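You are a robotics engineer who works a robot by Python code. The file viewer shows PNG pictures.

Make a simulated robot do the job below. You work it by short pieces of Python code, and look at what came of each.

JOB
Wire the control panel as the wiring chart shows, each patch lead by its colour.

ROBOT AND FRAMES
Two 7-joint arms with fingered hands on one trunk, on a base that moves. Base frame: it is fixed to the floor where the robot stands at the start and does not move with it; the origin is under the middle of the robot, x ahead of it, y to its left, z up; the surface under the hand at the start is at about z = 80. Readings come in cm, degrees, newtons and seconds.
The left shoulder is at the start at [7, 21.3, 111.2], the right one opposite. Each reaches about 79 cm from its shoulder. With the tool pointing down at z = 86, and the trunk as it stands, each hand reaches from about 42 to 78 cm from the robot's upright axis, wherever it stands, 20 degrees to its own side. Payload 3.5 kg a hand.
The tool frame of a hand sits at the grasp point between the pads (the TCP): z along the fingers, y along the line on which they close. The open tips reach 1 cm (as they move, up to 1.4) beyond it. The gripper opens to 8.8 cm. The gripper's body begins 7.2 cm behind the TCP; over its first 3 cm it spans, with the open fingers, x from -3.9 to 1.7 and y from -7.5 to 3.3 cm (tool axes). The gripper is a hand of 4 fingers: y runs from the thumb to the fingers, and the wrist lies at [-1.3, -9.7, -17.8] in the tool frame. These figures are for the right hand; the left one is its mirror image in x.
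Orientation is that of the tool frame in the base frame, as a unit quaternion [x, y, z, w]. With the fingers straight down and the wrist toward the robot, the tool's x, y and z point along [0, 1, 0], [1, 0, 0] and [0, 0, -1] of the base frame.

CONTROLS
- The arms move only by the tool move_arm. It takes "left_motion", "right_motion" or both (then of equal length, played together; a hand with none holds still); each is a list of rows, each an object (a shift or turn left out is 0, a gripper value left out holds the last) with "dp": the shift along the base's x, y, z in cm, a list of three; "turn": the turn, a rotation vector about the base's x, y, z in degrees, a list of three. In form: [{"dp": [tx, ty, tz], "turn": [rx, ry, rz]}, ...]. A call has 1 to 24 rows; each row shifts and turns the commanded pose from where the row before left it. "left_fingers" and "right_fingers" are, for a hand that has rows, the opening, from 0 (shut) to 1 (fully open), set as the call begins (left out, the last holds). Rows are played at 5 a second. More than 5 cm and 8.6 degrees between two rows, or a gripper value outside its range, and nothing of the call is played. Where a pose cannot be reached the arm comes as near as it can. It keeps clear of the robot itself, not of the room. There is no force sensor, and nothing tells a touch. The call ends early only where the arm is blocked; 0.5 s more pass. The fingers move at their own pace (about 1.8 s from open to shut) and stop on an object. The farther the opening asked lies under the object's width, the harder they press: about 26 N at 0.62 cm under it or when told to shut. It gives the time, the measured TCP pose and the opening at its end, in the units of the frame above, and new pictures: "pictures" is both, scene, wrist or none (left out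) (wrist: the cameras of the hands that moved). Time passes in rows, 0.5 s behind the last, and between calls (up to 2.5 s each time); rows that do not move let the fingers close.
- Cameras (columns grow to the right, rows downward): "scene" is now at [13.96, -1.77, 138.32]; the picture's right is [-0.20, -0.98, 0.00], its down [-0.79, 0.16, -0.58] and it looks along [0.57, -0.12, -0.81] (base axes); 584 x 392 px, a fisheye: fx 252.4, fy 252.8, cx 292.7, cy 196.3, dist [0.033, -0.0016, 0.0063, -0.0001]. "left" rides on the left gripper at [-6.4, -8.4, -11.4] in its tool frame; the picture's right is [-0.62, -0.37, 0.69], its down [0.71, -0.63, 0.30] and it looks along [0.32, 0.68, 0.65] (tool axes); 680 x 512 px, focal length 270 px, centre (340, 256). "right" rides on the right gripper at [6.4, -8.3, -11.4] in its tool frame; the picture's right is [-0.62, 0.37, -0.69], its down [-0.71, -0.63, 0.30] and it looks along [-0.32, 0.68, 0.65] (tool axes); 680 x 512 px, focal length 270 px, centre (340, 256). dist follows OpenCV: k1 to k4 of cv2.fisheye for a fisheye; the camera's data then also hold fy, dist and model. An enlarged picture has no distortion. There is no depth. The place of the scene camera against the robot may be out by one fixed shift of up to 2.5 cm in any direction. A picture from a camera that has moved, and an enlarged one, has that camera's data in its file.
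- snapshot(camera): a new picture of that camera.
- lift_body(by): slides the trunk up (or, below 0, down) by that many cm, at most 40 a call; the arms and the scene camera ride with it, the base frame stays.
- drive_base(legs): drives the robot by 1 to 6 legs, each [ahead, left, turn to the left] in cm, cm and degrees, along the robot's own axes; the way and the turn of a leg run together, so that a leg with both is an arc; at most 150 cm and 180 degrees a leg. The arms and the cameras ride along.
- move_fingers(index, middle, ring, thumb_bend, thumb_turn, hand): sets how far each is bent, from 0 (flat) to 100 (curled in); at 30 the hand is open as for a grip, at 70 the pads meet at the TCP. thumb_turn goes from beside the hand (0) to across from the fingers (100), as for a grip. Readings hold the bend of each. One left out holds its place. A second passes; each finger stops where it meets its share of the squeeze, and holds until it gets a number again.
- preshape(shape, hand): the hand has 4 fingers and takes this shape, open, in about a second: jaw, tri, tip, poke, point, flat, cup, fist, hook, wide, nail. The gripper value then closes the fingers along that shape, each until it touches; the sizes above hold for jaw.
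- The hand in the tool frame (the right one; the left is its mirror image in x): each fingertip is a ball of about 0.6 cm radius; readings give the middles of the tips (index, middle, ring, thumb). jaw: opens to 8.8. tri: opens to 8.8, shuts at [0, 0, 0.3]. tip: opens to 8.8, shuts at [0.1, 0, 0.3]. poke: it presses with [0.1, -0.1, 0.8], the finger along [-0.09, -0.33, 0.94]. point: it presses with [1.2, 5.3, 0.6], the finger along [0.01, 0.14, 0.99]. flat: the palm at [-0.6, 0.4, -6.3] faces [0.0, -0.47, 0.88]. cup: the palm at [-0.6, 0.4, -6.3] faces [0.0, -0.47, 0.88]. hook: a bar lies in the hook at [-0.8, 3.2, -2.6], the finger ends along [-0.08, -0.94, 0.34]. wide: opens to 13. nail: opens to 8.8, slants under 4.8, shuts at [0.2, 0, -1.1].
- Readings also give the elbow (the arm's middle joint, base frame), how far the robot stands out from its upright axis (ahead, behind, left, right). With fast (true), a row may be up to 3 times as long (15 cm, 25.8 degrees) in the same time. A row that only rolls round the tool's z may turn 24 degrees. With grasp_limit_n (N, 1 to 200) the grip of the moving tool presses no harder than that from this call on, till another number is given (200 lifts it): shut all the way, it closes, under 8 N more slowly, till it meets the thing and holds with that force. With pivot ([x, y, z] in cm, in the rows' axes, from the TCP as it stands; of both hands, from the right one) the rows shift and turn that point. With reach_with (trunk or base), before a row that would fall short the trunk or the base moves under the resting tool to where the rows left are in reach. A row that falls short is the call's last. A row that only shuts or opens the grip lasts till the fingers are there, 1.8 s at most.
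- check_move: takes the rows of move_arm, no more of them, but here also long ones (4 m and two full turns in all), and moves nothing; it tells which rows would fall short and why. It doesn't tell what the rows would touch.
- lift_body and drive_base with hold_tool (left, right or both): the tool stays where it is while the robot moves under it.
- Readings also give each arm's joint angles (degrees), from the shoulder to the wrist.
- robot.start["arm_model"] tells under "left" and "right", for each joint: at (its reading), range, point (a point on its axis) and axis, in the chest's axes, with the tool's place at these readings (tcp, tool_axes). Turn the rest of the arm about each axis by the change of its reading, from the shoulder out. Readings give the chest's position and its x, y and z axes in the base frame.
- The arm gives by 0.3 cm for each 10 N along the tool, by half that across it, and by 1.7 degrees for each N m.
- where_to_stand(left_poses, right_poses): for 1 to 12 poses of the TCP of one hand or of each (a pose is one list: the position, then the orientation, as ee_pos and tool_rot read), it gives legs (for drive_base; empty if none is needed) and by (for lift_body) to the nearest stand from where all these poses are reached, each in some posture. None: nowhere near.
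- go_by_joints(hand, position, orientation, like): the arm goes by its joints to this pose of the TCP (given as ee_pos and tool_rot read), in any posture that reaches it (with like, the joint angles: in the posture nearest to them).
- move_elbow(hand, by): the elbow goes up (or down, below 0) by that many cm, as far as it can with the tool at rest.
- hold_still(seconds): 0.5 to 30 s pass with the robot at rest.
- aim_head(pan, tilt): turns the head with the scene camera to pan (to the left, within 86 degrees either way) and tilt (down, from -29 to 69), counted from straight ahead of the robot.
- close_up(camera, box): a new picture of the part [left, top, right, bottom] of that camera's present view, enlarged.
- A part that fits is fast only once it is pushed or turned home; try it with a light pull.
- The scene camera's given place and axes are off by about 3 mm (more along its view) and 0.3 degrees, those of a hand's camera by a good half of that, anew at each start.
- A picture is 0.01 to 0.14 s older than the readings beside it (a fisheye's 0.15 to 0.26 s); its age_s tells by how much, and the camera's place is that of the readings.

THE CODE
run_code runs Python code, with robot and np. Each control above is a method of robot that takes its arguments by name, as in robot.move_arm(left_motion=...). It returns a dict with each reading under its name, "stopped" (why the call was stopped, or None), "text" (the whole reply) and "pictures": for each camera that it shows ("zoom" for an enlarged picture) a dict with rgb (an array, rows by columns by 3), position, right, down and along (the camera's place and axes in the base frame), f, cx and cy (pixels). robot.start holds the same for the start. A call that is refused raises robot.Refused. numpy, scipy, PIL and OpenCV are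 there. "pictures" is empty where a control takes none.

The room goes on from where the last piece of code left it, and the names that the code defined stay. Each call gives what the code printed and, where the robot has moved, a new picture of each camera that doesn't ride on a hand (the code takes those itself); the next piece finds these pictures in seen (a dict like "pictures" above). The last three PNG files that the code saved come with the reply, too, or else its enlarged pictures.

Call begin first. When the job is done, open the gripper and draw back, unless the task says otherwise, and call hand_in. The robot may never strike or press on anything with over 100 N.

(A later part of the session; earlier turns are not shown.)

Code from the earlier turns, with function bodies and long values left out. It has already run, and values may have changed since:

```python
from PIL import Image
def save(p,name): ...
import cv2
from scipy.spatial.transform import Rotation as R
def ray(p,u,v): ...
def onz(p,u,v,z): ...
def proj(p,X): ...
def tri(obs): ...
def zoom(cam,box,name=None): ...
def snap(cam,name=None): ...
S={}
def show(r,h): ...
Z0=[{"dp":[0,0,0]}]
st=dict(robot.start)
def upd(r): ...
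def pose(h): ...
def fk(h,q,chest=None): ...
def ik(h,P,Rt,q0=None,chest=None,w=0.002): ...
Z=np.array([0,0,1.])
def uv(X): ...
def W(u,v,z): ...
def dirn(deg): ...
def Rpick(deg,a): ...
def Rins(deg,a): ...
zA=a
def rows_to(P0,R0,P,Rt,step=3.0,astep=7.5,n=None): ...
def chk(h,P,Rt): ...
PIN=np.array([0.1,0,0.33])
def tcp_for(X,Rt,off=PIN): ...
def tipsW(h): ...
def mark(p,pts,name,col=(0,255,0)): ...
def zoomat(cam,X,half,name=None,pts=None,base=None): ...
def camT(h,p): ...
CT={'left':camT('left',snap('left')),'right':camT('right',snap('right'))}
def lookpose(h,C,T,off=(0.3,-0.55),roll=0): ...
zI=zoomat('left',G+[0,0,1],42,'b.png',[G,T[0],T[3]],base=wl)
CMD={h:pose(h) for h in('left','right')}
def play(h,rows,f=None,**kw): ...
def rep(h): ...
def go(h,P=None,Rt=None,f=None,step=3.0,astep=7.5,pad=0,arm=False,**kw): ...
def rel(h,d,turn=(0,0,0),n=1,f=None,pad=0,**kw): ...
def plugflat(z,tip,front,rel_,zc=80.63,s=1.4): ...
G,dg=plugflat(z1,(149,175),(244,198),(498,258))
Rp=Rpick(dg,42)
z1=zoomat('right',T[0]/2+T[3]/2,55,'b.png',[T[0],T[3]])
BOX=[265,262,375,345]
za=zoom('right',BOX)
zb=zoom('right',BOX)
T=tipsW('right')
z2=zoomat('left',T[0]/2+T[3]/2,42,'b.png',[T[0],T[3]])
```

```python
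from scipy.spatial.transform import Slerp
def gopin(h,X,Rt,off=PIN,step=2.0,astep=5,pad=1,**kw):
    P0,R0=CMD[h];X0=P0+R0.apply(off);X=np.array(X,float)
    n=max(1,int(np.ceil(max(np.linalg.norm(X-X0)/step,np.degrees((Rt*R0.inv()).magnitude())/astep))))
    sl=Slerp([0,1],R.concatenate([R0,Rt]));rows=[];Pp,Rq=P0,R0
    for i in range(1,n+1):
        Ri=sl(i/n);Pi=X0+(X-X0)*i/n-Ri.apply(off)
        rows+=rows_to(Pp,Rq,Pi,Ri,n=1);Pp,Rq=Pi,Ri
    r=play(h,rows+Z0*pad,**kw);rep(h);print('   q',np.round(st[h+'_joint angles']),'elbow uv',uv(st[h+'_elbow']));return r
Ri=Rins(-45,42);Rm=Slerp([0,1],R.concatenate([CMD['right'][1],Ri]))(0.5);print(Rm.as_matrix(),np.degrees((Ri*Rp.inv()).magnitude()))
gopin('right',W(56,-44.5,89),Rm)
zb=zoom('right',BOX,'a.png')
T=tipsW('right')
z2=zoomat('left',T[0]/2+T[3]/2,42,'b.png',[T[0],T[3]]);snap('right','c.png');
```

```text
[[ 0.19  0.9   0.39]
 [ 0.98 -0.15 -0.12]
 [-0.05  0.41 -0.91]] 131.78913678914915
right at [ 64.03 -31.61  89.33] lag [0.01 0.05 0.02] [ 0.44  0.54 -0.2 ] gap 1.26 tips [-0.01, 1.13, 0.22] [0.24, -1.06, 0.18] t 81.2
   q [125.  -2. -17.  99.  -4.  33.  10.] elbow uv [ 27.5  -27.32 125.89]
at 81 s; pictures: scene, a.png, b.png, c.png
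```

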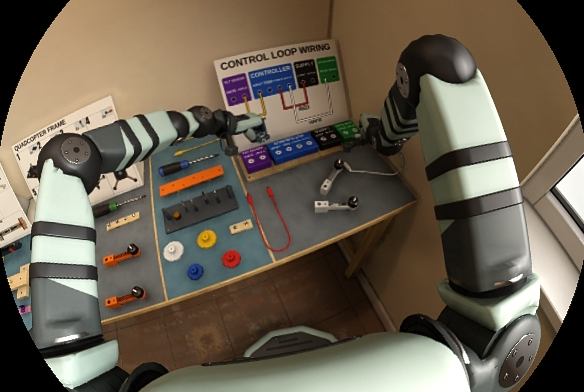

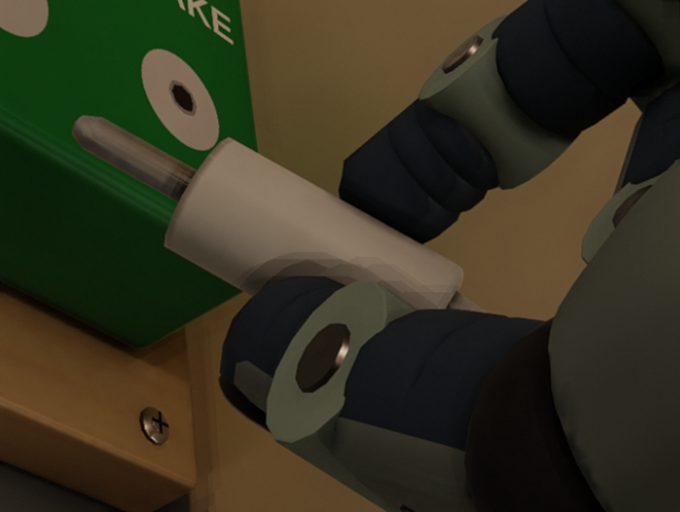

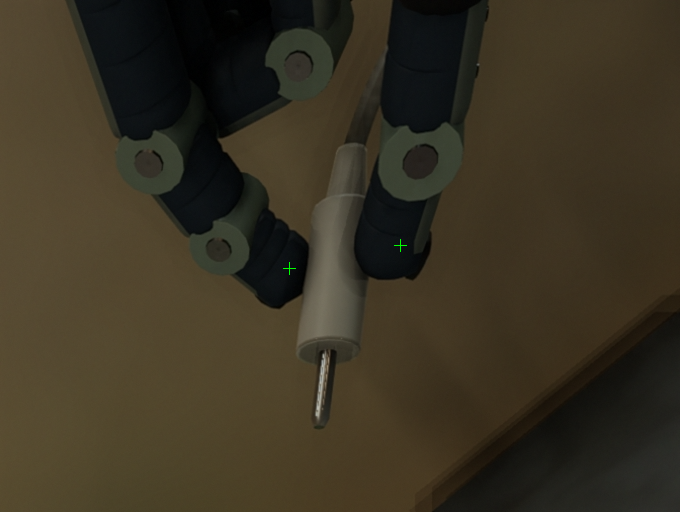

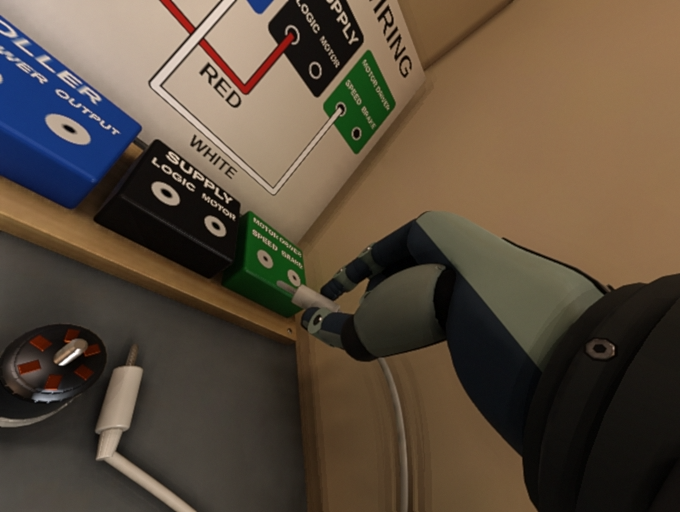

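```python
def plug3d(h,pa,tipa,reara,pb,tipb,rearb):
    X,e=tri([(pa,*tipa),(pb,*tipb)])
    na=np.cross(ray(pa,*tipa)[1],ray(pa,*reara)[1]);nb=np.cross(ray(pb,*tipb)[1],ray(pb,*rearb)[1])
    na/=np.linalg.norm(na);nb/=np.linalg.norm(nb)
    d=np.cross(na,nb);s=np.linalg.norm(d);d/=s
    if d@(ray(pa,*tipa)[1]-ray(pa,*reara)[1])<0:d=-d
    P,Rt=pose(h);xt=Rt.inv().apply(X-P);dt=Rt.inv().apply(d)
    print('tip',X,'uv',uv(X),e,'dir',d,'tilt',round(np.degrees(np.arccos(-d[2])),1),'cond',round(s,2),'| tool tip',xt,'dir',dt,'a',round(np.degrees(np.arctan2(dt[2],dt[0])),1))
    return X,d,xt,dt
X,d,xt,dt=plug3d('right',zb,(74,127),(440,308),z2,(319,428),(351,146))
```

```text
tip [ 65.65 -29.62  87.42] uv [ 57.87 -42.88  87.42] [0.06, 0.06] dir [ 0.53  0.57 -0.63] tilt 51.2 cond 0.23 | tool tip [2.34 0.38 2.15] dir [0.69 0.13 0.71] a 45.8
at 81 s; pictures: none, as the robot has not moved
```

```python
gopin('right',W(62,-44.5,89),Ri)
zb=zoom('right',BOX,'a.png')
T=tipsW('right')
z2=zoomat('left',T[0]/2+T[3]/2-[0,0,1.5],42,'b.png',[T[0],T[3]]);snap('left','c.png');
```

```text
right at [ 69.9  -30.27  89.29] lag [-0.   -0.06 -0.01] [-0.06  0.34 -0.29] gap 1.06 tips [0.13, 1.04, 0.35] [0.06, -0.99, 0.2] t 84.6
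   q [113. -13. -36.  80. -26.  25. -41.] elbow uv [ 30.56 -23.04 120.39]
at 85 s; pictures: scene, a.png, b.png, c.png
```

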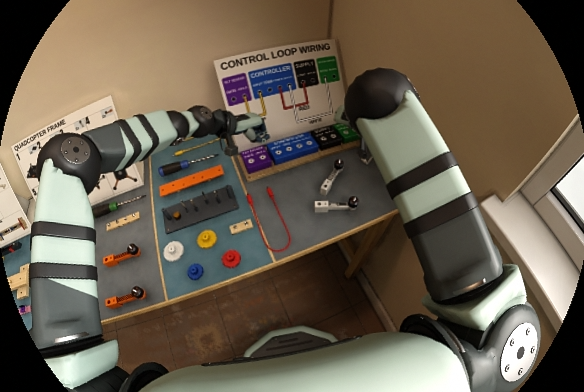

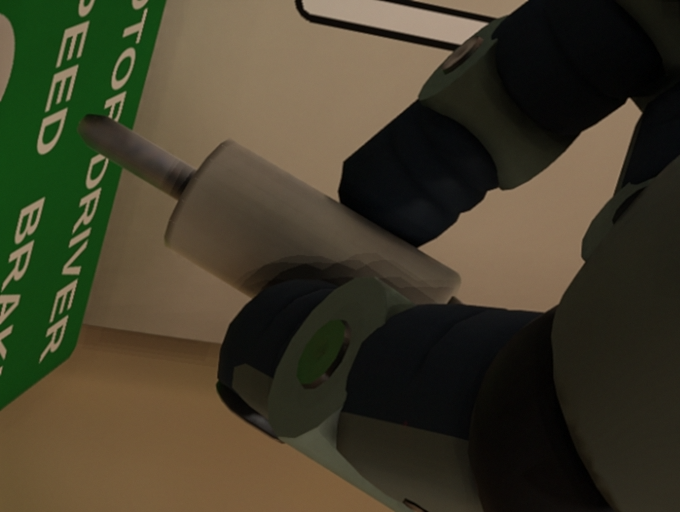

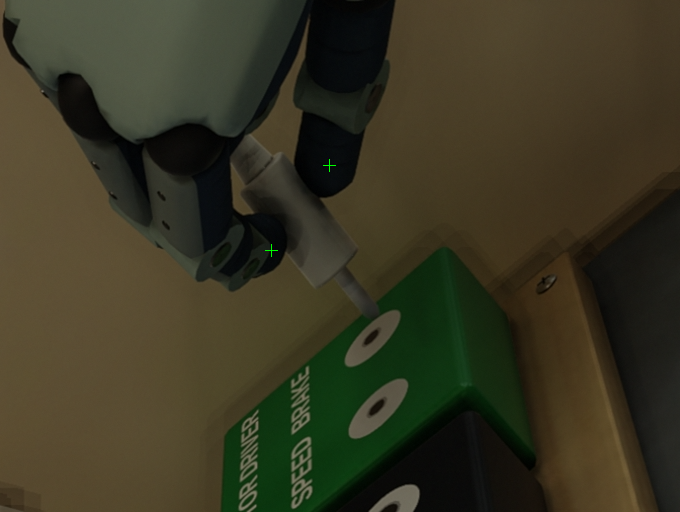

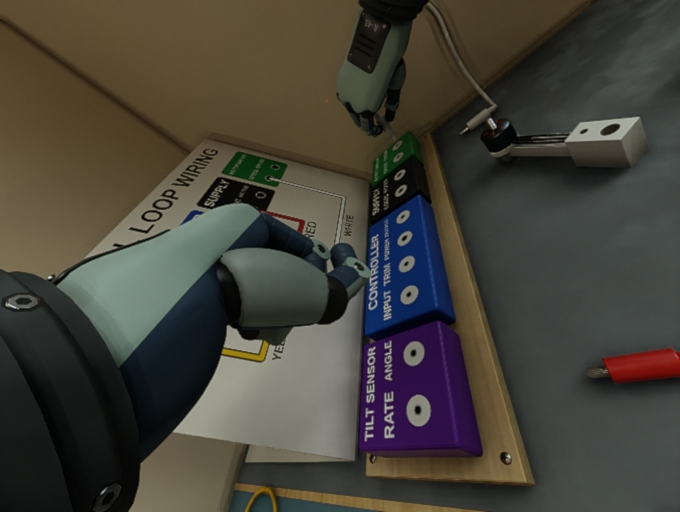

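```python
X,d,xt,dt=plug3d('right',zb,(79,123),(440,338),z2,(378,318),(262,172))
BOX2=[225,245,375,358]
zc=zoom('right',BOX2,'a.png')
print('SPEED left',onz(z2,378,408,84.0),'BRAKE',onz(z2,373,338,84.0),S['SPEED'])
```

```text
tip [ 70.17 -30.    86.13] uv [ 62.2  -44.21  86.13] [0.0, 0.0] dir [-0.02  0.16 -0.99] tilt 9.2 cond 0.77 | tool tip [2.34 0.39 2.12] dir [0.82 0.1  0.57] a 34.9
SPEED left [ 71.97 -30.7   84.  ] BRAKE [ 72.7 -34.2  84. ] [ 71.88 -30.48  83.98]
at 85 s; pictures: a.png
```

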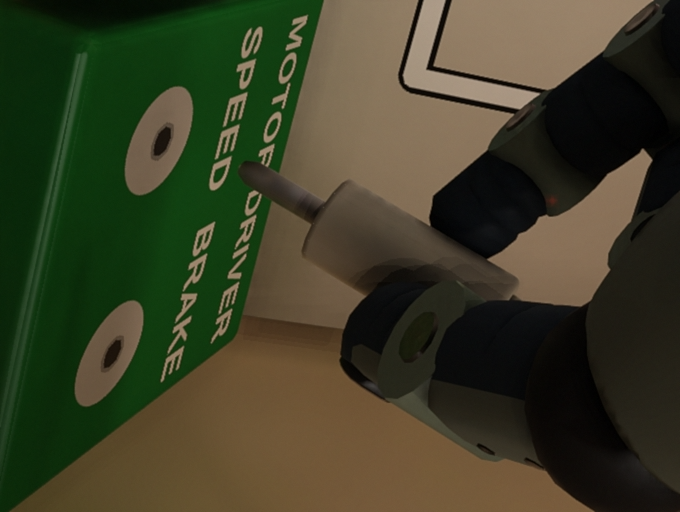

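```python
Sx,e=tri([(zc,161,141),(z2,378,408)]);print('SPEED',Sx,e,uv(Sx));print('BRAKE',tri([(zc,112,353),(z2,373,338)]))
shaft,e=tri([(zI,443,327),(zA,52,14)]);print('shaft',shaft,e,uv(shaft))
def upright(d):
    ax=np.cross(d,-Z);s=np.linalg.norm(ax)
    return R.from_rotvec(ax/s*np.arctan2(s,-d[2])) if s>1e-9 else R.identity()
Rv=upright(d)*pose('right')[1]
for yaw in (-30,-20,-10,0,10,20):
    Ry=R.from_rotvec([0,0,np.radians(yaw)])*Rv;P=Sx-[0,0,1.35]-Ry.apply(xt)
    print(yaw,'cam',uv(P+Ry.apply(CT['right'][0])),'wrist',uv(P+Ry.apply([-1.3,-9.7,-17.8])))
wl=snap('left');wr=snap('right','b.png')
z=zoomat('left',wr['position'],90,'a.png',[wr['position']],base=wl)
```

```text
SPEED [ 71.8  -30.39  84.15] [0.0, 0.0] [ 63.72 -44.93  84.15]
BRAKE (array([ 72.54, -33.88,  84.15]), [0.01, 0.01])
shaft [ 59.13 -23.98  85.15] [0.03, 0.03] [ 52.69 -35.98  85.15]
-30 cam [ 55.   -31.9   88.06] wrist [ 54.63 -31.    98.14]
-20 cam [ 52.87 -33.61  88.06] wrist [ 52.35 -32.79  98.14]
-10 cam [ 51.06 -35.67  88.06] wrist [ 50.41 -34.95  98.14]
0 cam [ 49.65 -38.    88.06] wrist [ 48.88 -37.41  98.14]
10 cam [ 48.66 -40.55  88.06] wrist [ 47.8  -40.1   98.14]
20 cam [ 48.13 -43.23  88.06] wrist [ 47.2  -42.93  98.14]
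at 85 s; pictures: b.png, a.png
```

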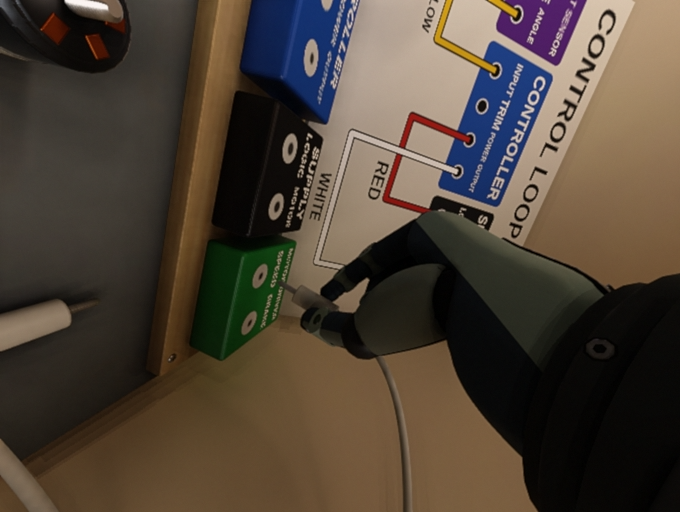

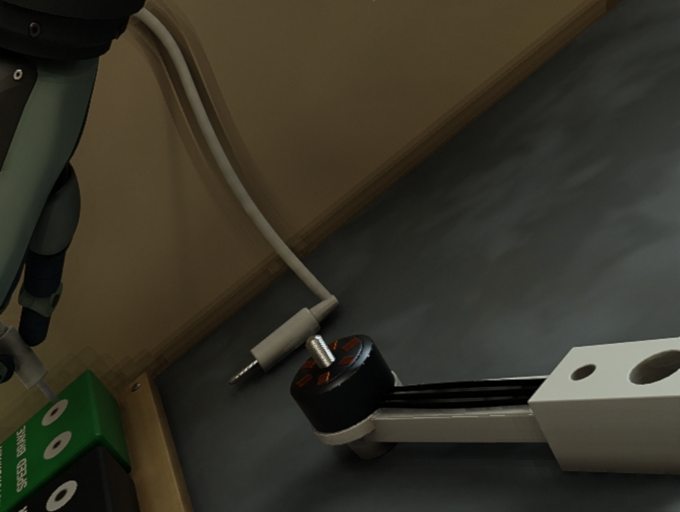

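```python
def setplug(h,X,d,target,yaw=0,step=1.0,astep=3,fix=True):
    # relative move: measured tip X and direction d -> tip at target, upright
    dR=R.from_rotvec([0,0,np.radians(yaw)])*(upright(d) if fix else R.identity())
    Pm,Rm_=pose(h);off=Rm_.inv().apply(X-Pm);P0,R0=CMD[h]
    return gopin(h,P0+R0.apply(off)+(np.array(target)-X),dR*R0,off=off,step=step,astep=astep)
setplug('right',X,d,Sx+[0,0,0.6],yaw=5)
zb=zoom('right',[250,255,360,338],'a.png')
z2=zoomat('left',Sx+[0,0,1.5],42,'b.png')
```

```text
right at [ 71.5  -30.2   87.83] lag [ 0.04 -0.08 -0.08] [ 0.09 -0.05 -0.63] gap 1.06 tips [0.13, 1.04, 0.35] [0.06, -0.99, 0.2] t 86.1
   q [109. -13. -35.  76. -20.  26. -48.] elbow uv [ 31.06 -23.88 118.56]
at 86 s; pictures: scene, a.png, b.png
```

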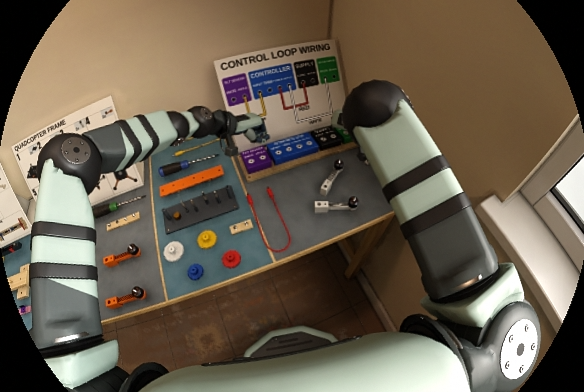

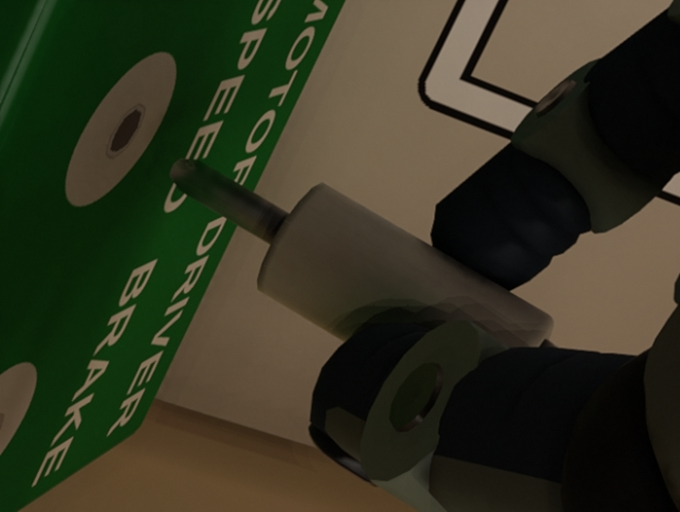

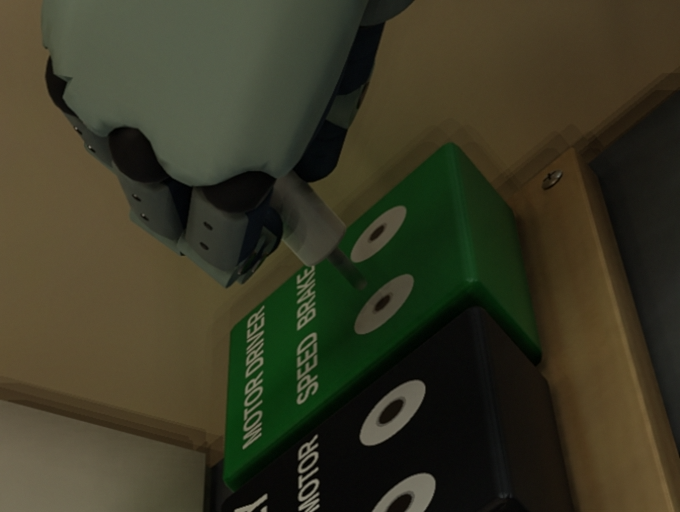

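```python
def virt(z,X,ppc=110,size=(560,640),cy=0.72,gain=None):
    C=np.array(z['position']);al=np.array(X,float)-C;D=np.linalg.norm(al);al/=D
    rt=np.cross(al,Z);rt/=np.linalg.norm(rt);dn=np.cross(al,rt)
    p={'position':C,'right':rt,'down':dn,'along':al,'f':ppc*D,'cx':size[0]/2,'cy':size[1]*cy}
    K=lambda p:np.array([[p['f'],0,p['cx']],[0,p['f'],p['cy']],[0,0,1.]]);M=lambda p:np.array([p['right'],p['down'],p['along']])
    H=K(p)@M(p)@np.linalg.inv(M(z))@np.linalg.inv(K(z))
    im=cv2.warpPerspective(z['rgb'],H,size,flags=cv2.INTER_CUBIC).astype(float)
    m=np.percentile(im,99.5);im=255*np.clip(im/m,0,1)**0.7
    p['rgb']=im.astype(np.uint8);return p
def look(X,cams=('right','left'),name='a.png',ppc=110,line=True,cy=0.72):
    out=[];ims=[]
    for c in cams:
        b=snap(c);D=np.linalg.norm(np.array(X)-b['position']);up=(cy-0.5)*640/ppc
        half=max(42 if c!='scene' else 32,int(270*(330/ppc)/D*1.15))
        z=zoomat(c,np.array(X)+[0,0,up],half,base=b);p=virt(z,X,ppc,cy=cy);out.append(p);im=p['rgb'].copy()
        if line:
            x=int(p['cx']);y=int(p['cy'])
            for yy in range(0,640,16): cv2.line(im,(x,yy),(x,yy+3),(0,255,255),1)
            for xx in range(0,560,16): cv2.line(im,(xx,y),(xx+2,y),(0,255,255),1)
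        ims.append(im)
    Image.fromarray(np.hstack(ims)).save(name);return out
A,B=look(Sx)
```

```text
at 86 s; pictures: a.png
```

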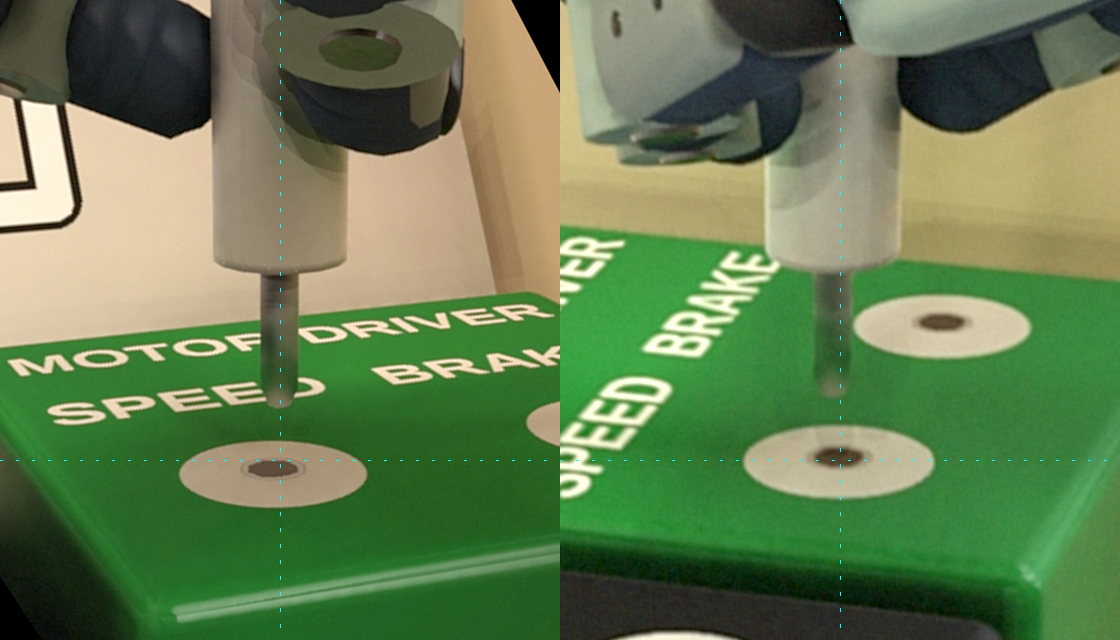

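```python
def corr(A,B,da,db,ppc=110):
    # da, db: hole column minus pin column in each view
    M=np.array([A['right'][:2],B['right'][:2]]);s=np.linalg.solve(M,np.array([da,db])/ppc);print('corr',s);return np.r_[s,0]
c=corr(A,B,-7,6)
rel('right',c+[0,0,-0.35],n=2,pad=1)
A,B=look(Sx,name='a.png')
```

```text
corr [-0.11  0.08]
right at [ 71.39 -30.07  87.71] lag [ 0.04 -0.03  0.15] [ 0.09 -0.05 -0.63] gap 1.06 tips [0.13, 1.04, 0.35] [0.06, -0.99, 0.2] t 86.8
at 87 s; pictures: scene, a.png
```

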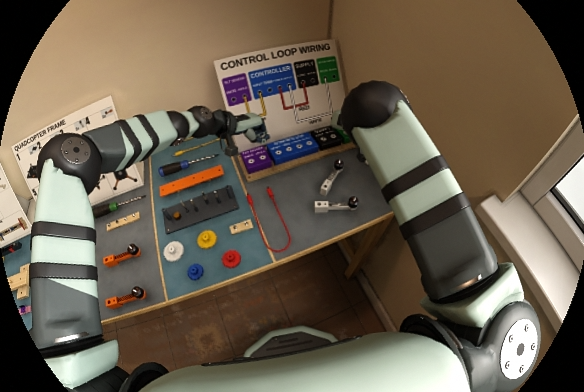

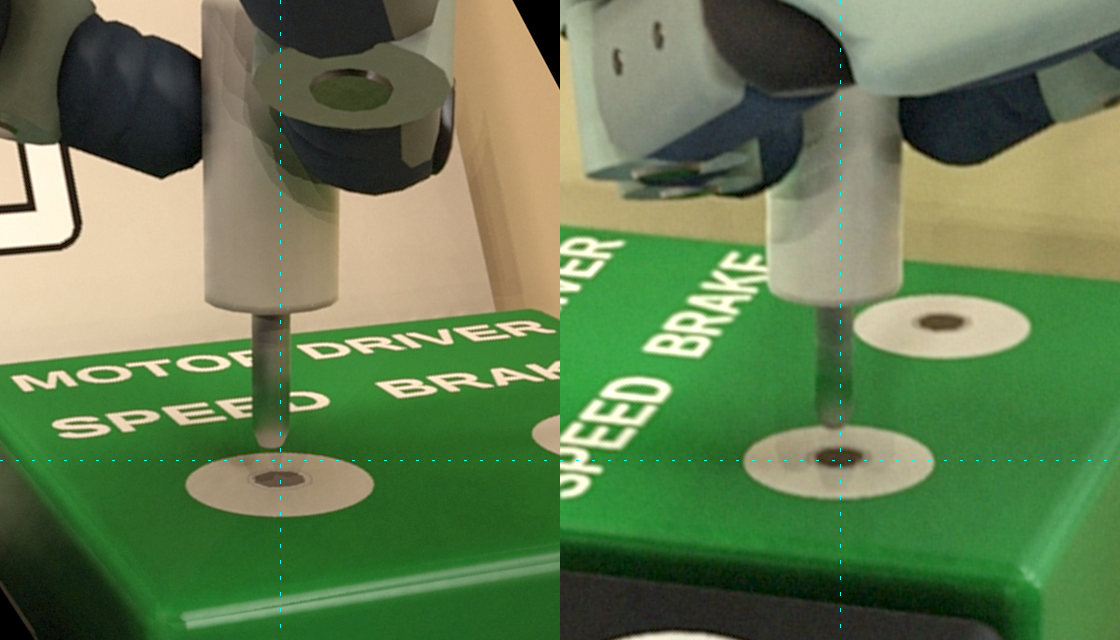

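```python
c=corr(A,B,6,3)
rel('right',c+[0,0,-0.15],n=1,pad=1)
A,B=look(Sx,name='a.png')
```

```text
corr [-0.   -0.06]
right at [ 71.48 -30.1   87.39] lag [ 0.13 -0.01 -0.02] [ 0.09 -0.05 -0.63] gap 1.06 tips [0.13, 1.04, 0.35] [0.06, -0.99, 0.2] t 87.3
at 87 s; pictures: scene, a.png
```

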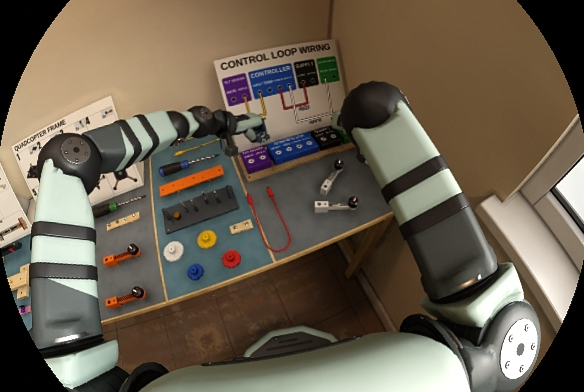

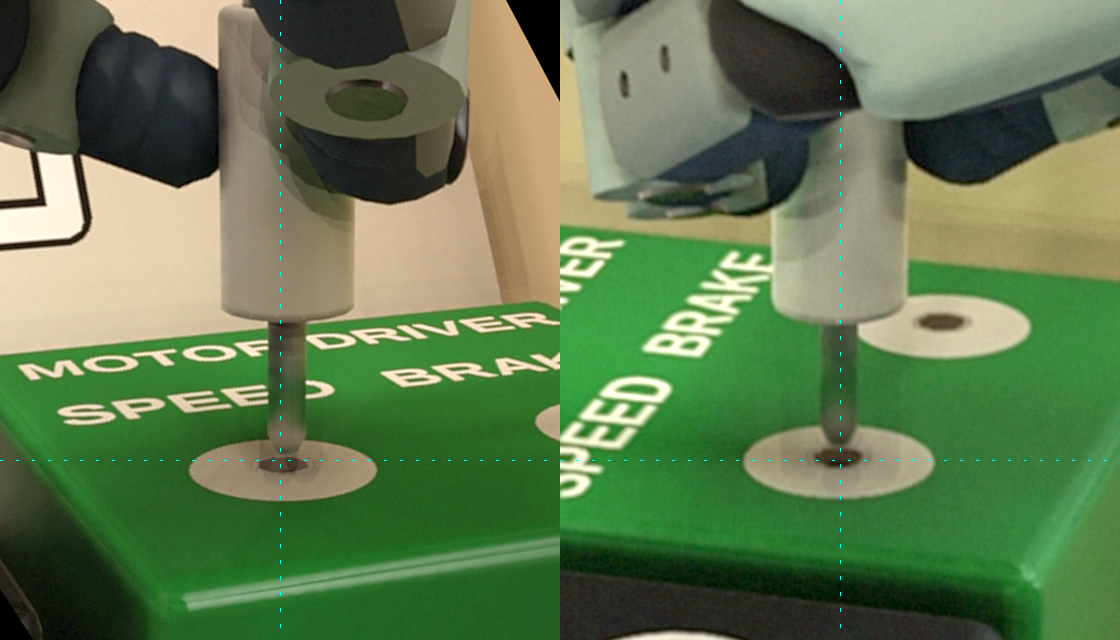

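```python
c=corr(A,B,-3,-1)
rel('right',c+[0,0,-0.1],n=1)
rel('right',[0,0,-0.6],n=4,pad=1)
A,B=look(Sx,name='a.png')
```

```text
corr [-0.01  0.03]
right at [ 71.42 -30.15  87.33] lag [ 0.08 -0.09  0.02] [ 0.09 -0.05 -0.63] gap 1.06 tips [0.13, 1.04, 0.35] [0.06, -0.99, 0.2] t 87.8
right at [ 71.36 -30.08  86.9 ] lag [ 0.02 -0.02  0.19] [-0.02 -0.17 -0.54] gap 1.05 tips [0.13, 1.04, 0.35] [0.06, -0.99, 0.2] t 88.9
at 89 s; pictures: scene, a.png
```

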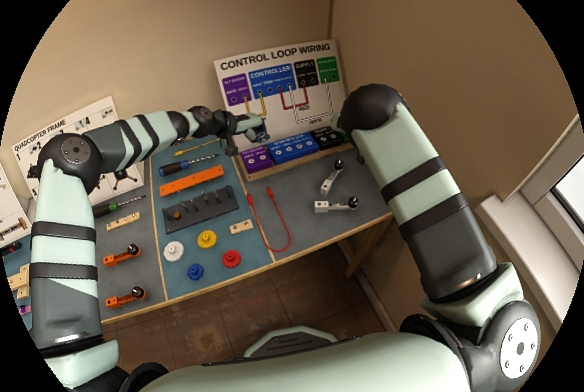

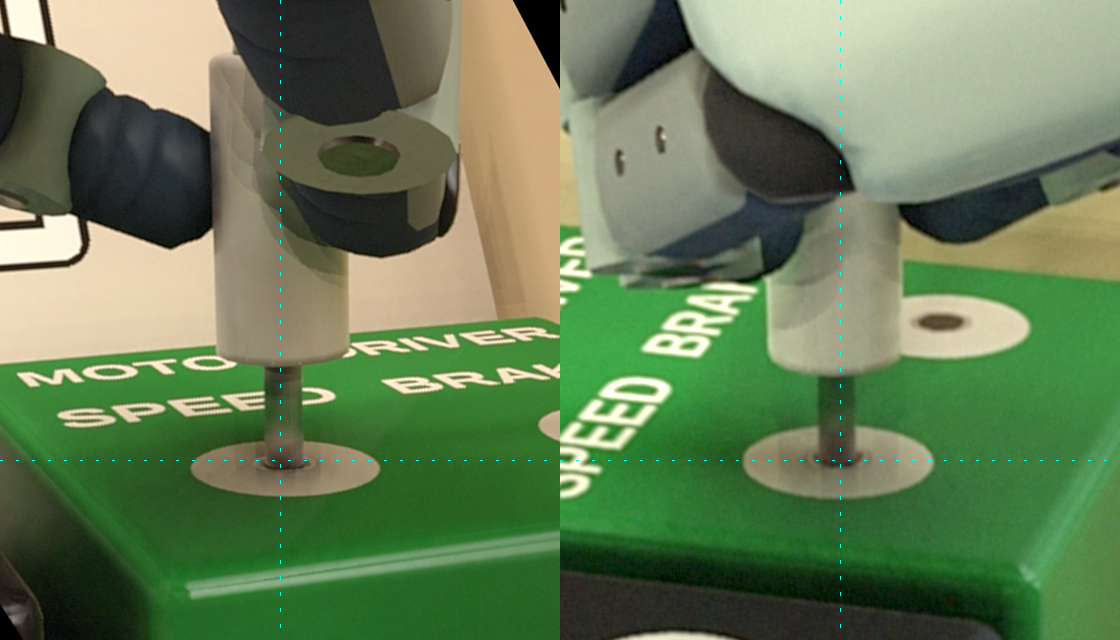

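```python
rel('right',[0,0,0],n=2,f=0.0,grasp_limit_n=8)
rel('right',[0,0,-0.5],n=3,pad=1)
A,B=look(Sx,name='a.png')
```

```text
right at [ 71.27 -30.1   86.63] lag [-0.07 -0.04 -0.08] [ 0.09 -0.05 -0.63] gap 0.94 tips [0.08, 0.77, 0.21] [0.13, -0.7, 0.14] t 89.8
right at [ 71.39 -30.13  86.3 ] lag [ 0.05 -0.07  0.09] [ 0.09 -0.05 -0.63] gap 0.72 tips [0.12, 0.6, 0.24] [-0.08, -0.54, 0.1] t 91.0
at 91 s; pictures: scene, a.png
```

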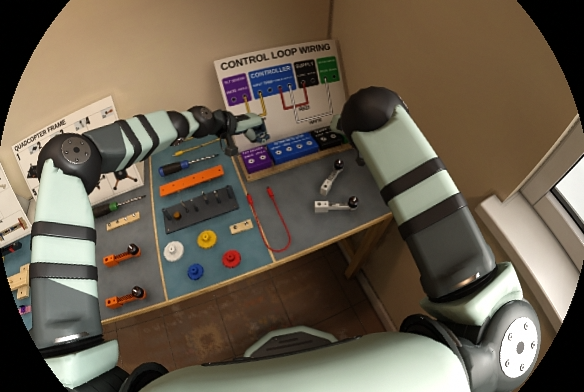

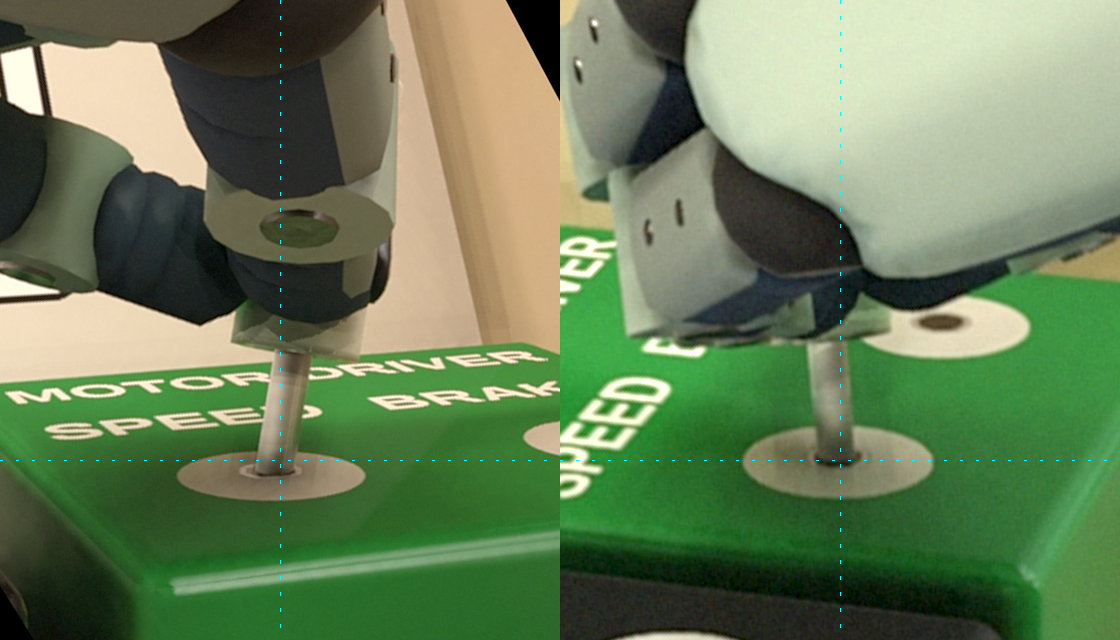

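```python
wl=snap('left');z=zoomat('left',Sx+[0,0,5],100,'a.png',base=wl);wr=snap('right','b.png')
print(st['right_bend'],st['right_fingertips'],st['right_finger_gap'])
X,d,xt,dt=plug3d('right',A,(274,470),(295,350),B,(278,460),(266,342))
```

```text
[71.0, 98.0, 99.0, 68.0, 100.0] [[0.12, 0.6, 0.24], [-0.7, -0.17, -4.61], [-2.13, -0.5, -5.18], [-0.08, -0.54, 0.1]] 0.72
tip [ 71.8  -30.35  84.12] uv [ 63.72 -44.89  84.12] [0.05, 0.05] dir [-0.23  0.21 -0.95] tilt 18.4 cond 0.76 | tool tip [1.52 0.31 1.6 ] dir [0.95 0.1  0.28] a 16.3
at 91 s; pictures: a.png, b.png
```

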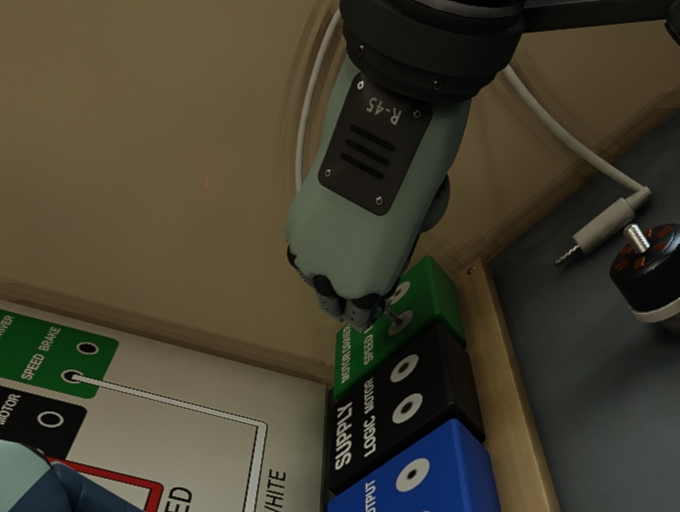

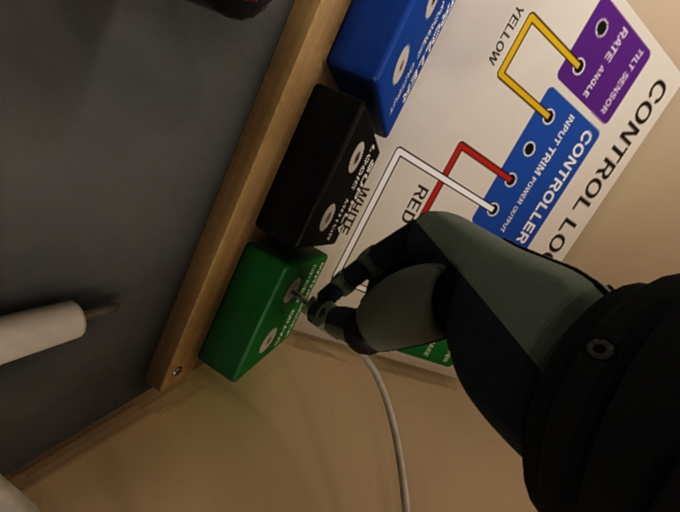

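```python
hdir=dirn(-42)
rel('right',-0.45*hdir,n=3,pad=1,grasp_limit_n=4)
A,B=look(Sx,name='a.png')
wl=snap('left');z=zoomat('left',Sx+[0,0,5],100,'b.png',base=wl)
```

```text
right at [ 71.03 -29.81  86.34] lag [ 0.02 -0.05  0.13] [ 0.09 -0.05 -0.63] gap 0.01 tips [0.13, 0.51, 0.39] [-0.02, -0.46, 0.29] t 92.3
at 92 s; pictures: scene, a.png, b.png
```

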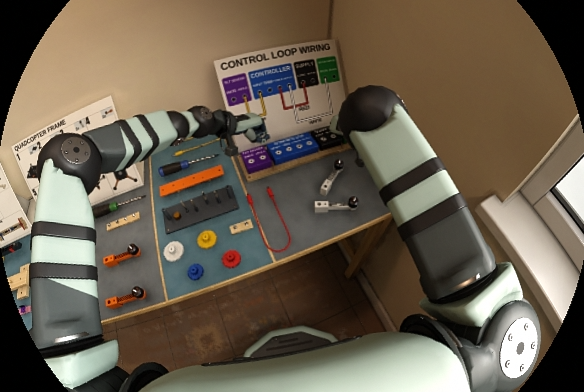

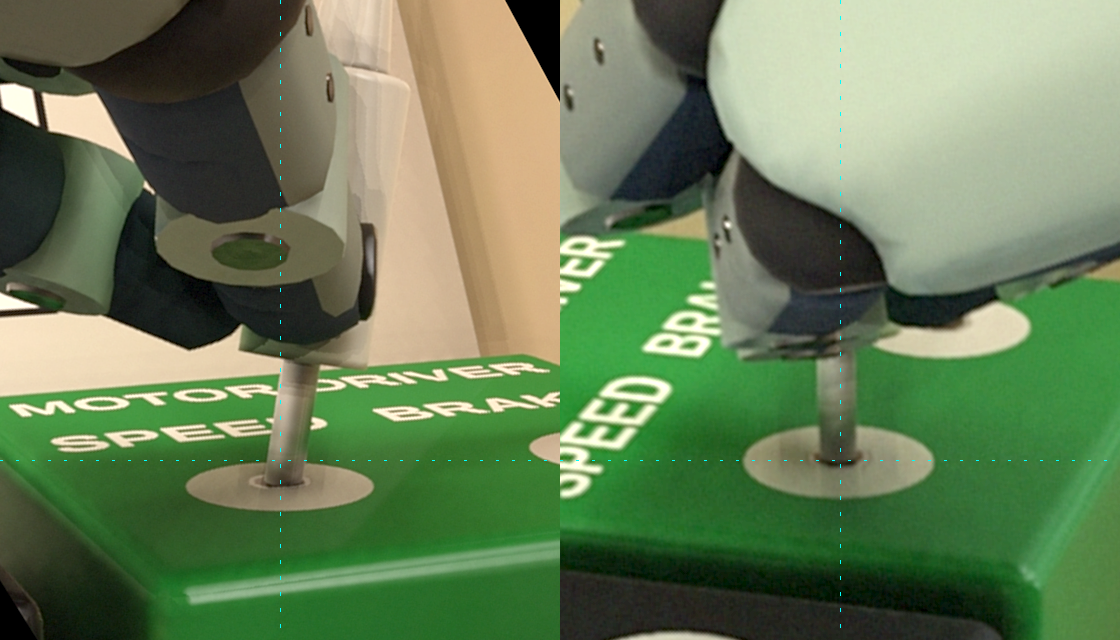

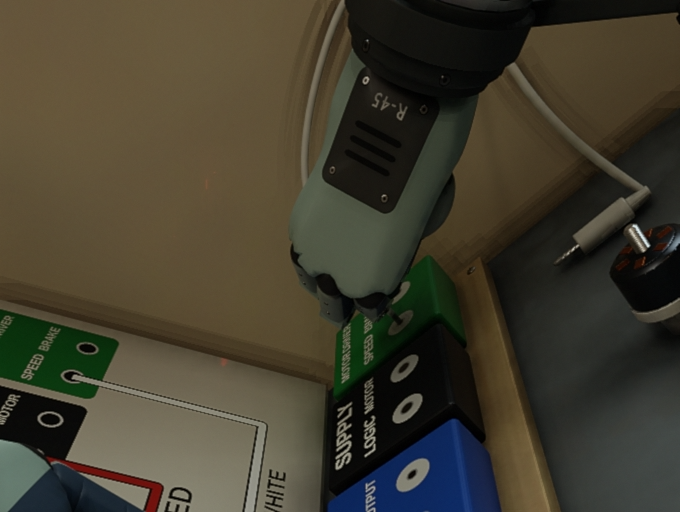

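```python
rel('right',-0.3*hdir+[0,0,0.5],n=3,pad=3,f=0.33)
A,B=look(Sx,name='a.png',cy=0.85)
```

```text
right at [ 70.81 -29.7   86.75] lag [ 0.02 -0.14  0.04] [ 0.09 -0.05 -0.63] gap 2.95 tips [0.07, 2.09, 0.31] [0.01, -2.12, 0.17] t 93.6
at 94 s; pictures: scene, a.png
```

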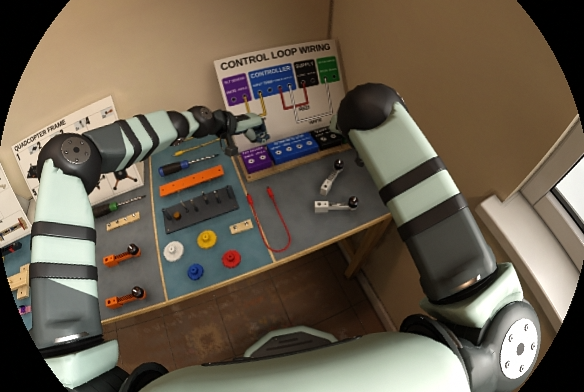

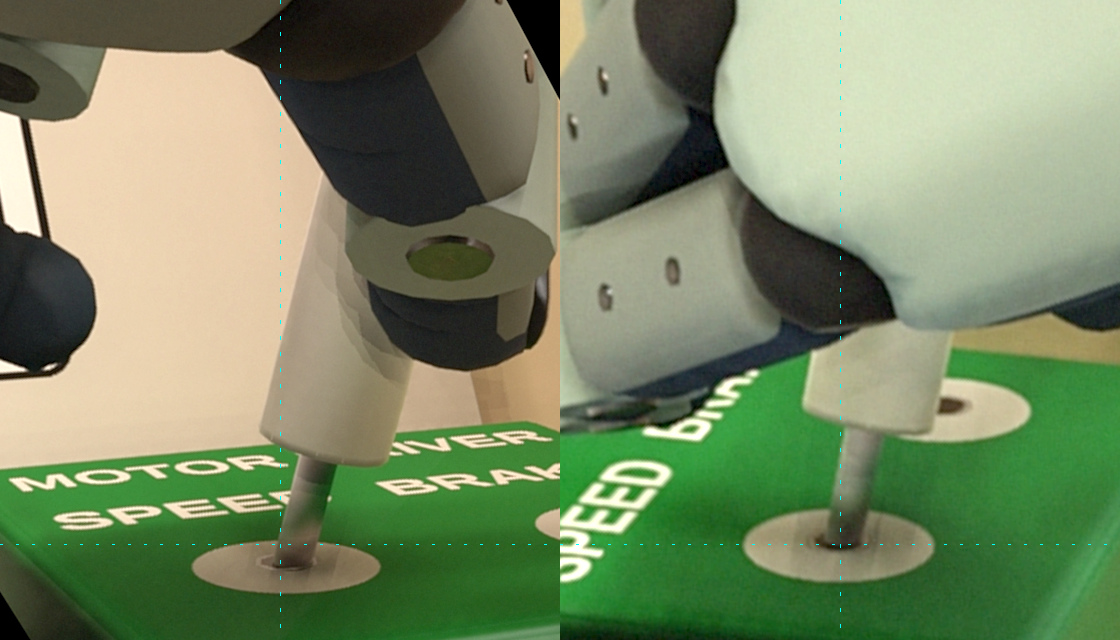

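```python
X,d,xt,dt=plug3d('right',A,(293,565),(385,197),B,(285,543),(339,220))
Hx,e=tri([(A,286,561),(B,279,540)]);print('hole',Hx,e)
Rup=CMD['right'][1]
Rg=upright(d).inv()*Rup
Gp=X-d*(1.0+1.6)
DEEP=np.array([0.1,0,-0.25])
P0,R0=CMD['right'];print('now in tool',R0.inv().apply(Gp-P0),'target',Gp,'cam',uv(Gp+Rg.apply(CT['right'][0]-DEEP)))
gopin('right',Gp-Rg.apply([0,0,1.2]),Rg,off=DEEP,step=0.7,astep=3,pad=0)
gopin('right',Gp,Rg,off=DEEP,step=0.4,astep=3)
A,B=look(Sx,name='a.png',cy=0.85)
```

```text
tip [ 71.83 -30.54  84.01] uv [ 63.71 -45.08  84.01] [0.08, 0.08] dir [ 0.06  0.22 -0.97] tilt 13.4 cond 0.76 | tool tip [1.48 0.3  2.63] dir [0.84 0.3  0.46] a 28.8
hole [ 71.86 -30.48  84.05] [0.08, 0.08]
now in tool [-0.77 -0.6   1.51] target [ 71.67 -31.12  86.54] cam [ 49.04 -40.87  87.97]
right at [ 71.19 -30.9   87.15] lag [ 0.08 -0.15 -0.08] [ 0.12  0.52 -0.08] gap 2.95 tips [0.07, 2.09, 0.31] [0.01, -2.12, 0.17] t 95.0
   q [108.  -6. -34.  75. -30.  33. -48.] elbow uv [ 30.54 -27.09 118.5 ]
right at [ 71.92 -31.35  86.36] lag [ 0.05 -0.07 -0.1 ] [ 0.07  0.38 -0.1 ] gap 2.95 tips [0.07, 2.09, 0.31] [0.01, -2.12, 0.17] t 96.0
   q [106.  -4. -34.  71. -30.  32. -47.] elbow uv [ 30.89 -27.76 117.28]
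at 96 s; pictures: scene, a.png
```

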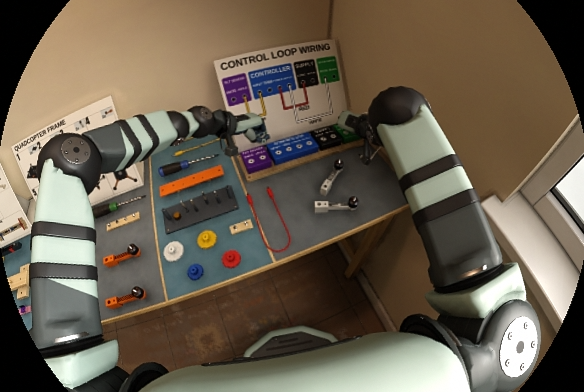

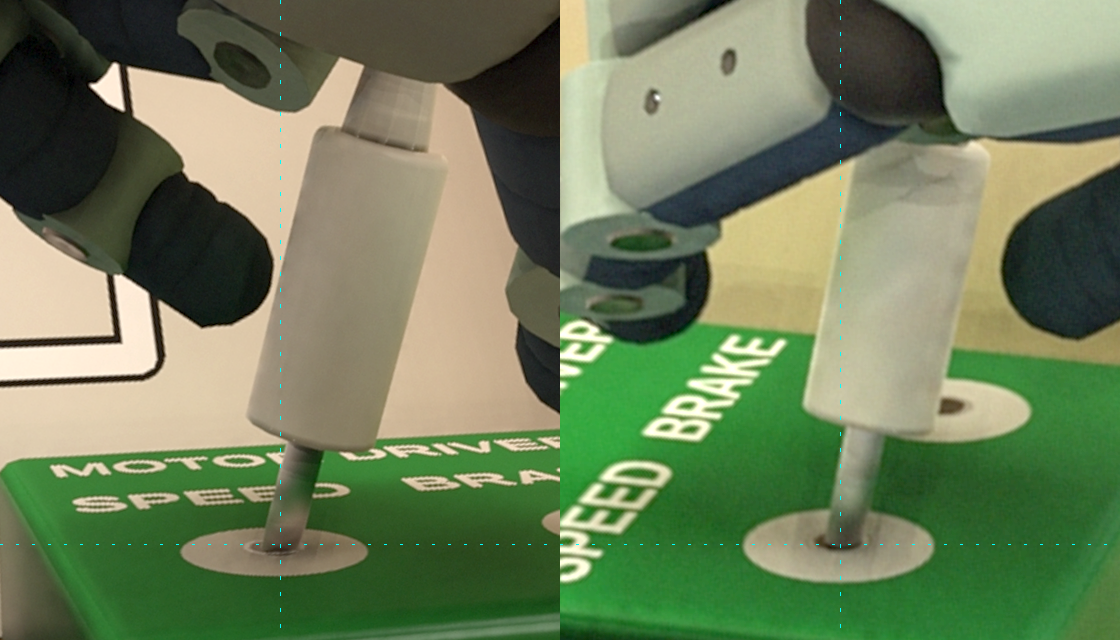

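```python
X,d,xt,dt=plug3d('right',A,(282,548),(381,145),B,(285,543),(361,150))
def axis_at(xt,dt,x=0.1): t=(x-xt[0])/dt[0];return xt+t*dt,-t
q,t=axis_at(xt,dt);print(q,t)
rel('right',pose('right')[1].apply([0,q[1],0]),n=1)
rel('right',[0,0,0],n=7,f=0.0,grasp_limit_n=5)
A,B=look(Sx,name='a.png',cy=0.85)
```

```text
tip [ 71.76 -30.41  84.14] uv [ 63.67 -44.94  84.14] [0.02, 0.02] dir [ 0.09  0.22 -0.97] tilt 13.8 cond 0.84 | tool tip [2.2  0.36 0.93] dir [0.8  0.12 0.59] a 36.4
[ 0.1   0.05 -0.62] 2.6286400929888014
right at [ 72.03 -31.31  86.55] lag [ 0.13 -0.07  0.09] [ 0.07  0.38 -0.1 ] gap 2.95 tips [0.07, 2.09, 0.31] [0.01, -2.12, 0.17] t 96.6
right at [ 72.03 -31.33  86.55] lag [ 0.13 -0.09  0.09] [ 0.07  0.38 -0.1 ] gap 0.01 tips [0.1, 0.56, 0.36] [-0.01, -0.53, 0.22] t 99.6
at 100 s; pictures: scene, a.png
```

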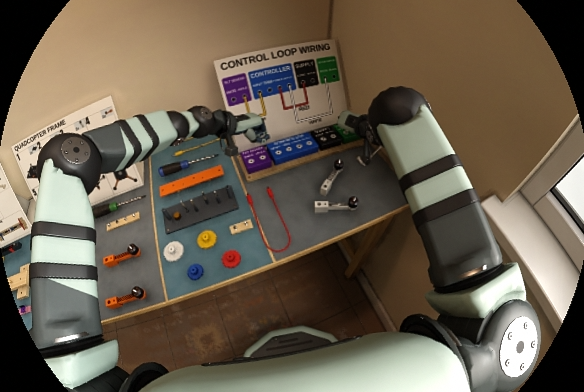

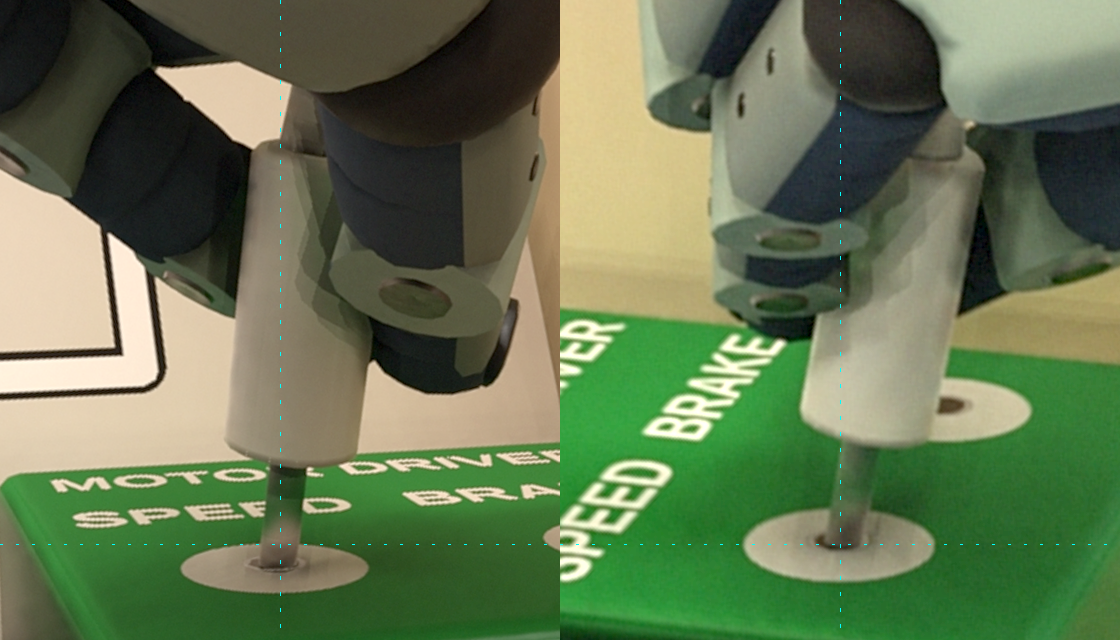

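```python
rel('right',[0,0,0],n=4,f=0.24)
zt=pose('right')[1].apply([0,0,1])
rel('right',-0.65*zt,n=2,pad=1)
def lookT(X,cams=('right','left'),h='right',name='a.png',cy=0.85,ppc=110,extra=[]):
    out=look(X,cams,name,ppc,cy=cy);im=np.array(Image.open(name));T=tipsW(h)
    for i,p in enumerate(out):
        for k,Q in enumerate([T[0],T[3],(T[0]+T[3])/2]+list(extra)):
            u=proj(p,Q)
            if 0<=u[0]<560: cv2.drawMarker(im,(int(u[0])+560*i,int(u[1])),(255,0,255) if k<2 else (255,255,0),cv2.MARKER_CROSS,12,1)
    Image.fromarray(im).save(name);return out
A,B=lookT(Sx)
```

```text
right at [ 72.03 -31.32  86.54] lag [ 0.13 -0.08  0.08] [ 0.07  0.38 -0.1 ] gap 2.29 tips [0.04, 1.64, 0.28] [0.03, -1.8, 0.21] t 101.6
right at [ 71.64 -31.14  86.77] lag [ 0.15 -0.19 -0.12] [ 0.07  0.38 -0.1 ] gap 2.29 tips [0.04, 1.64, 0.28] [0.03, -1.8, 0.21] t 102.3
at 102 s; pictures: scene, a.png
```

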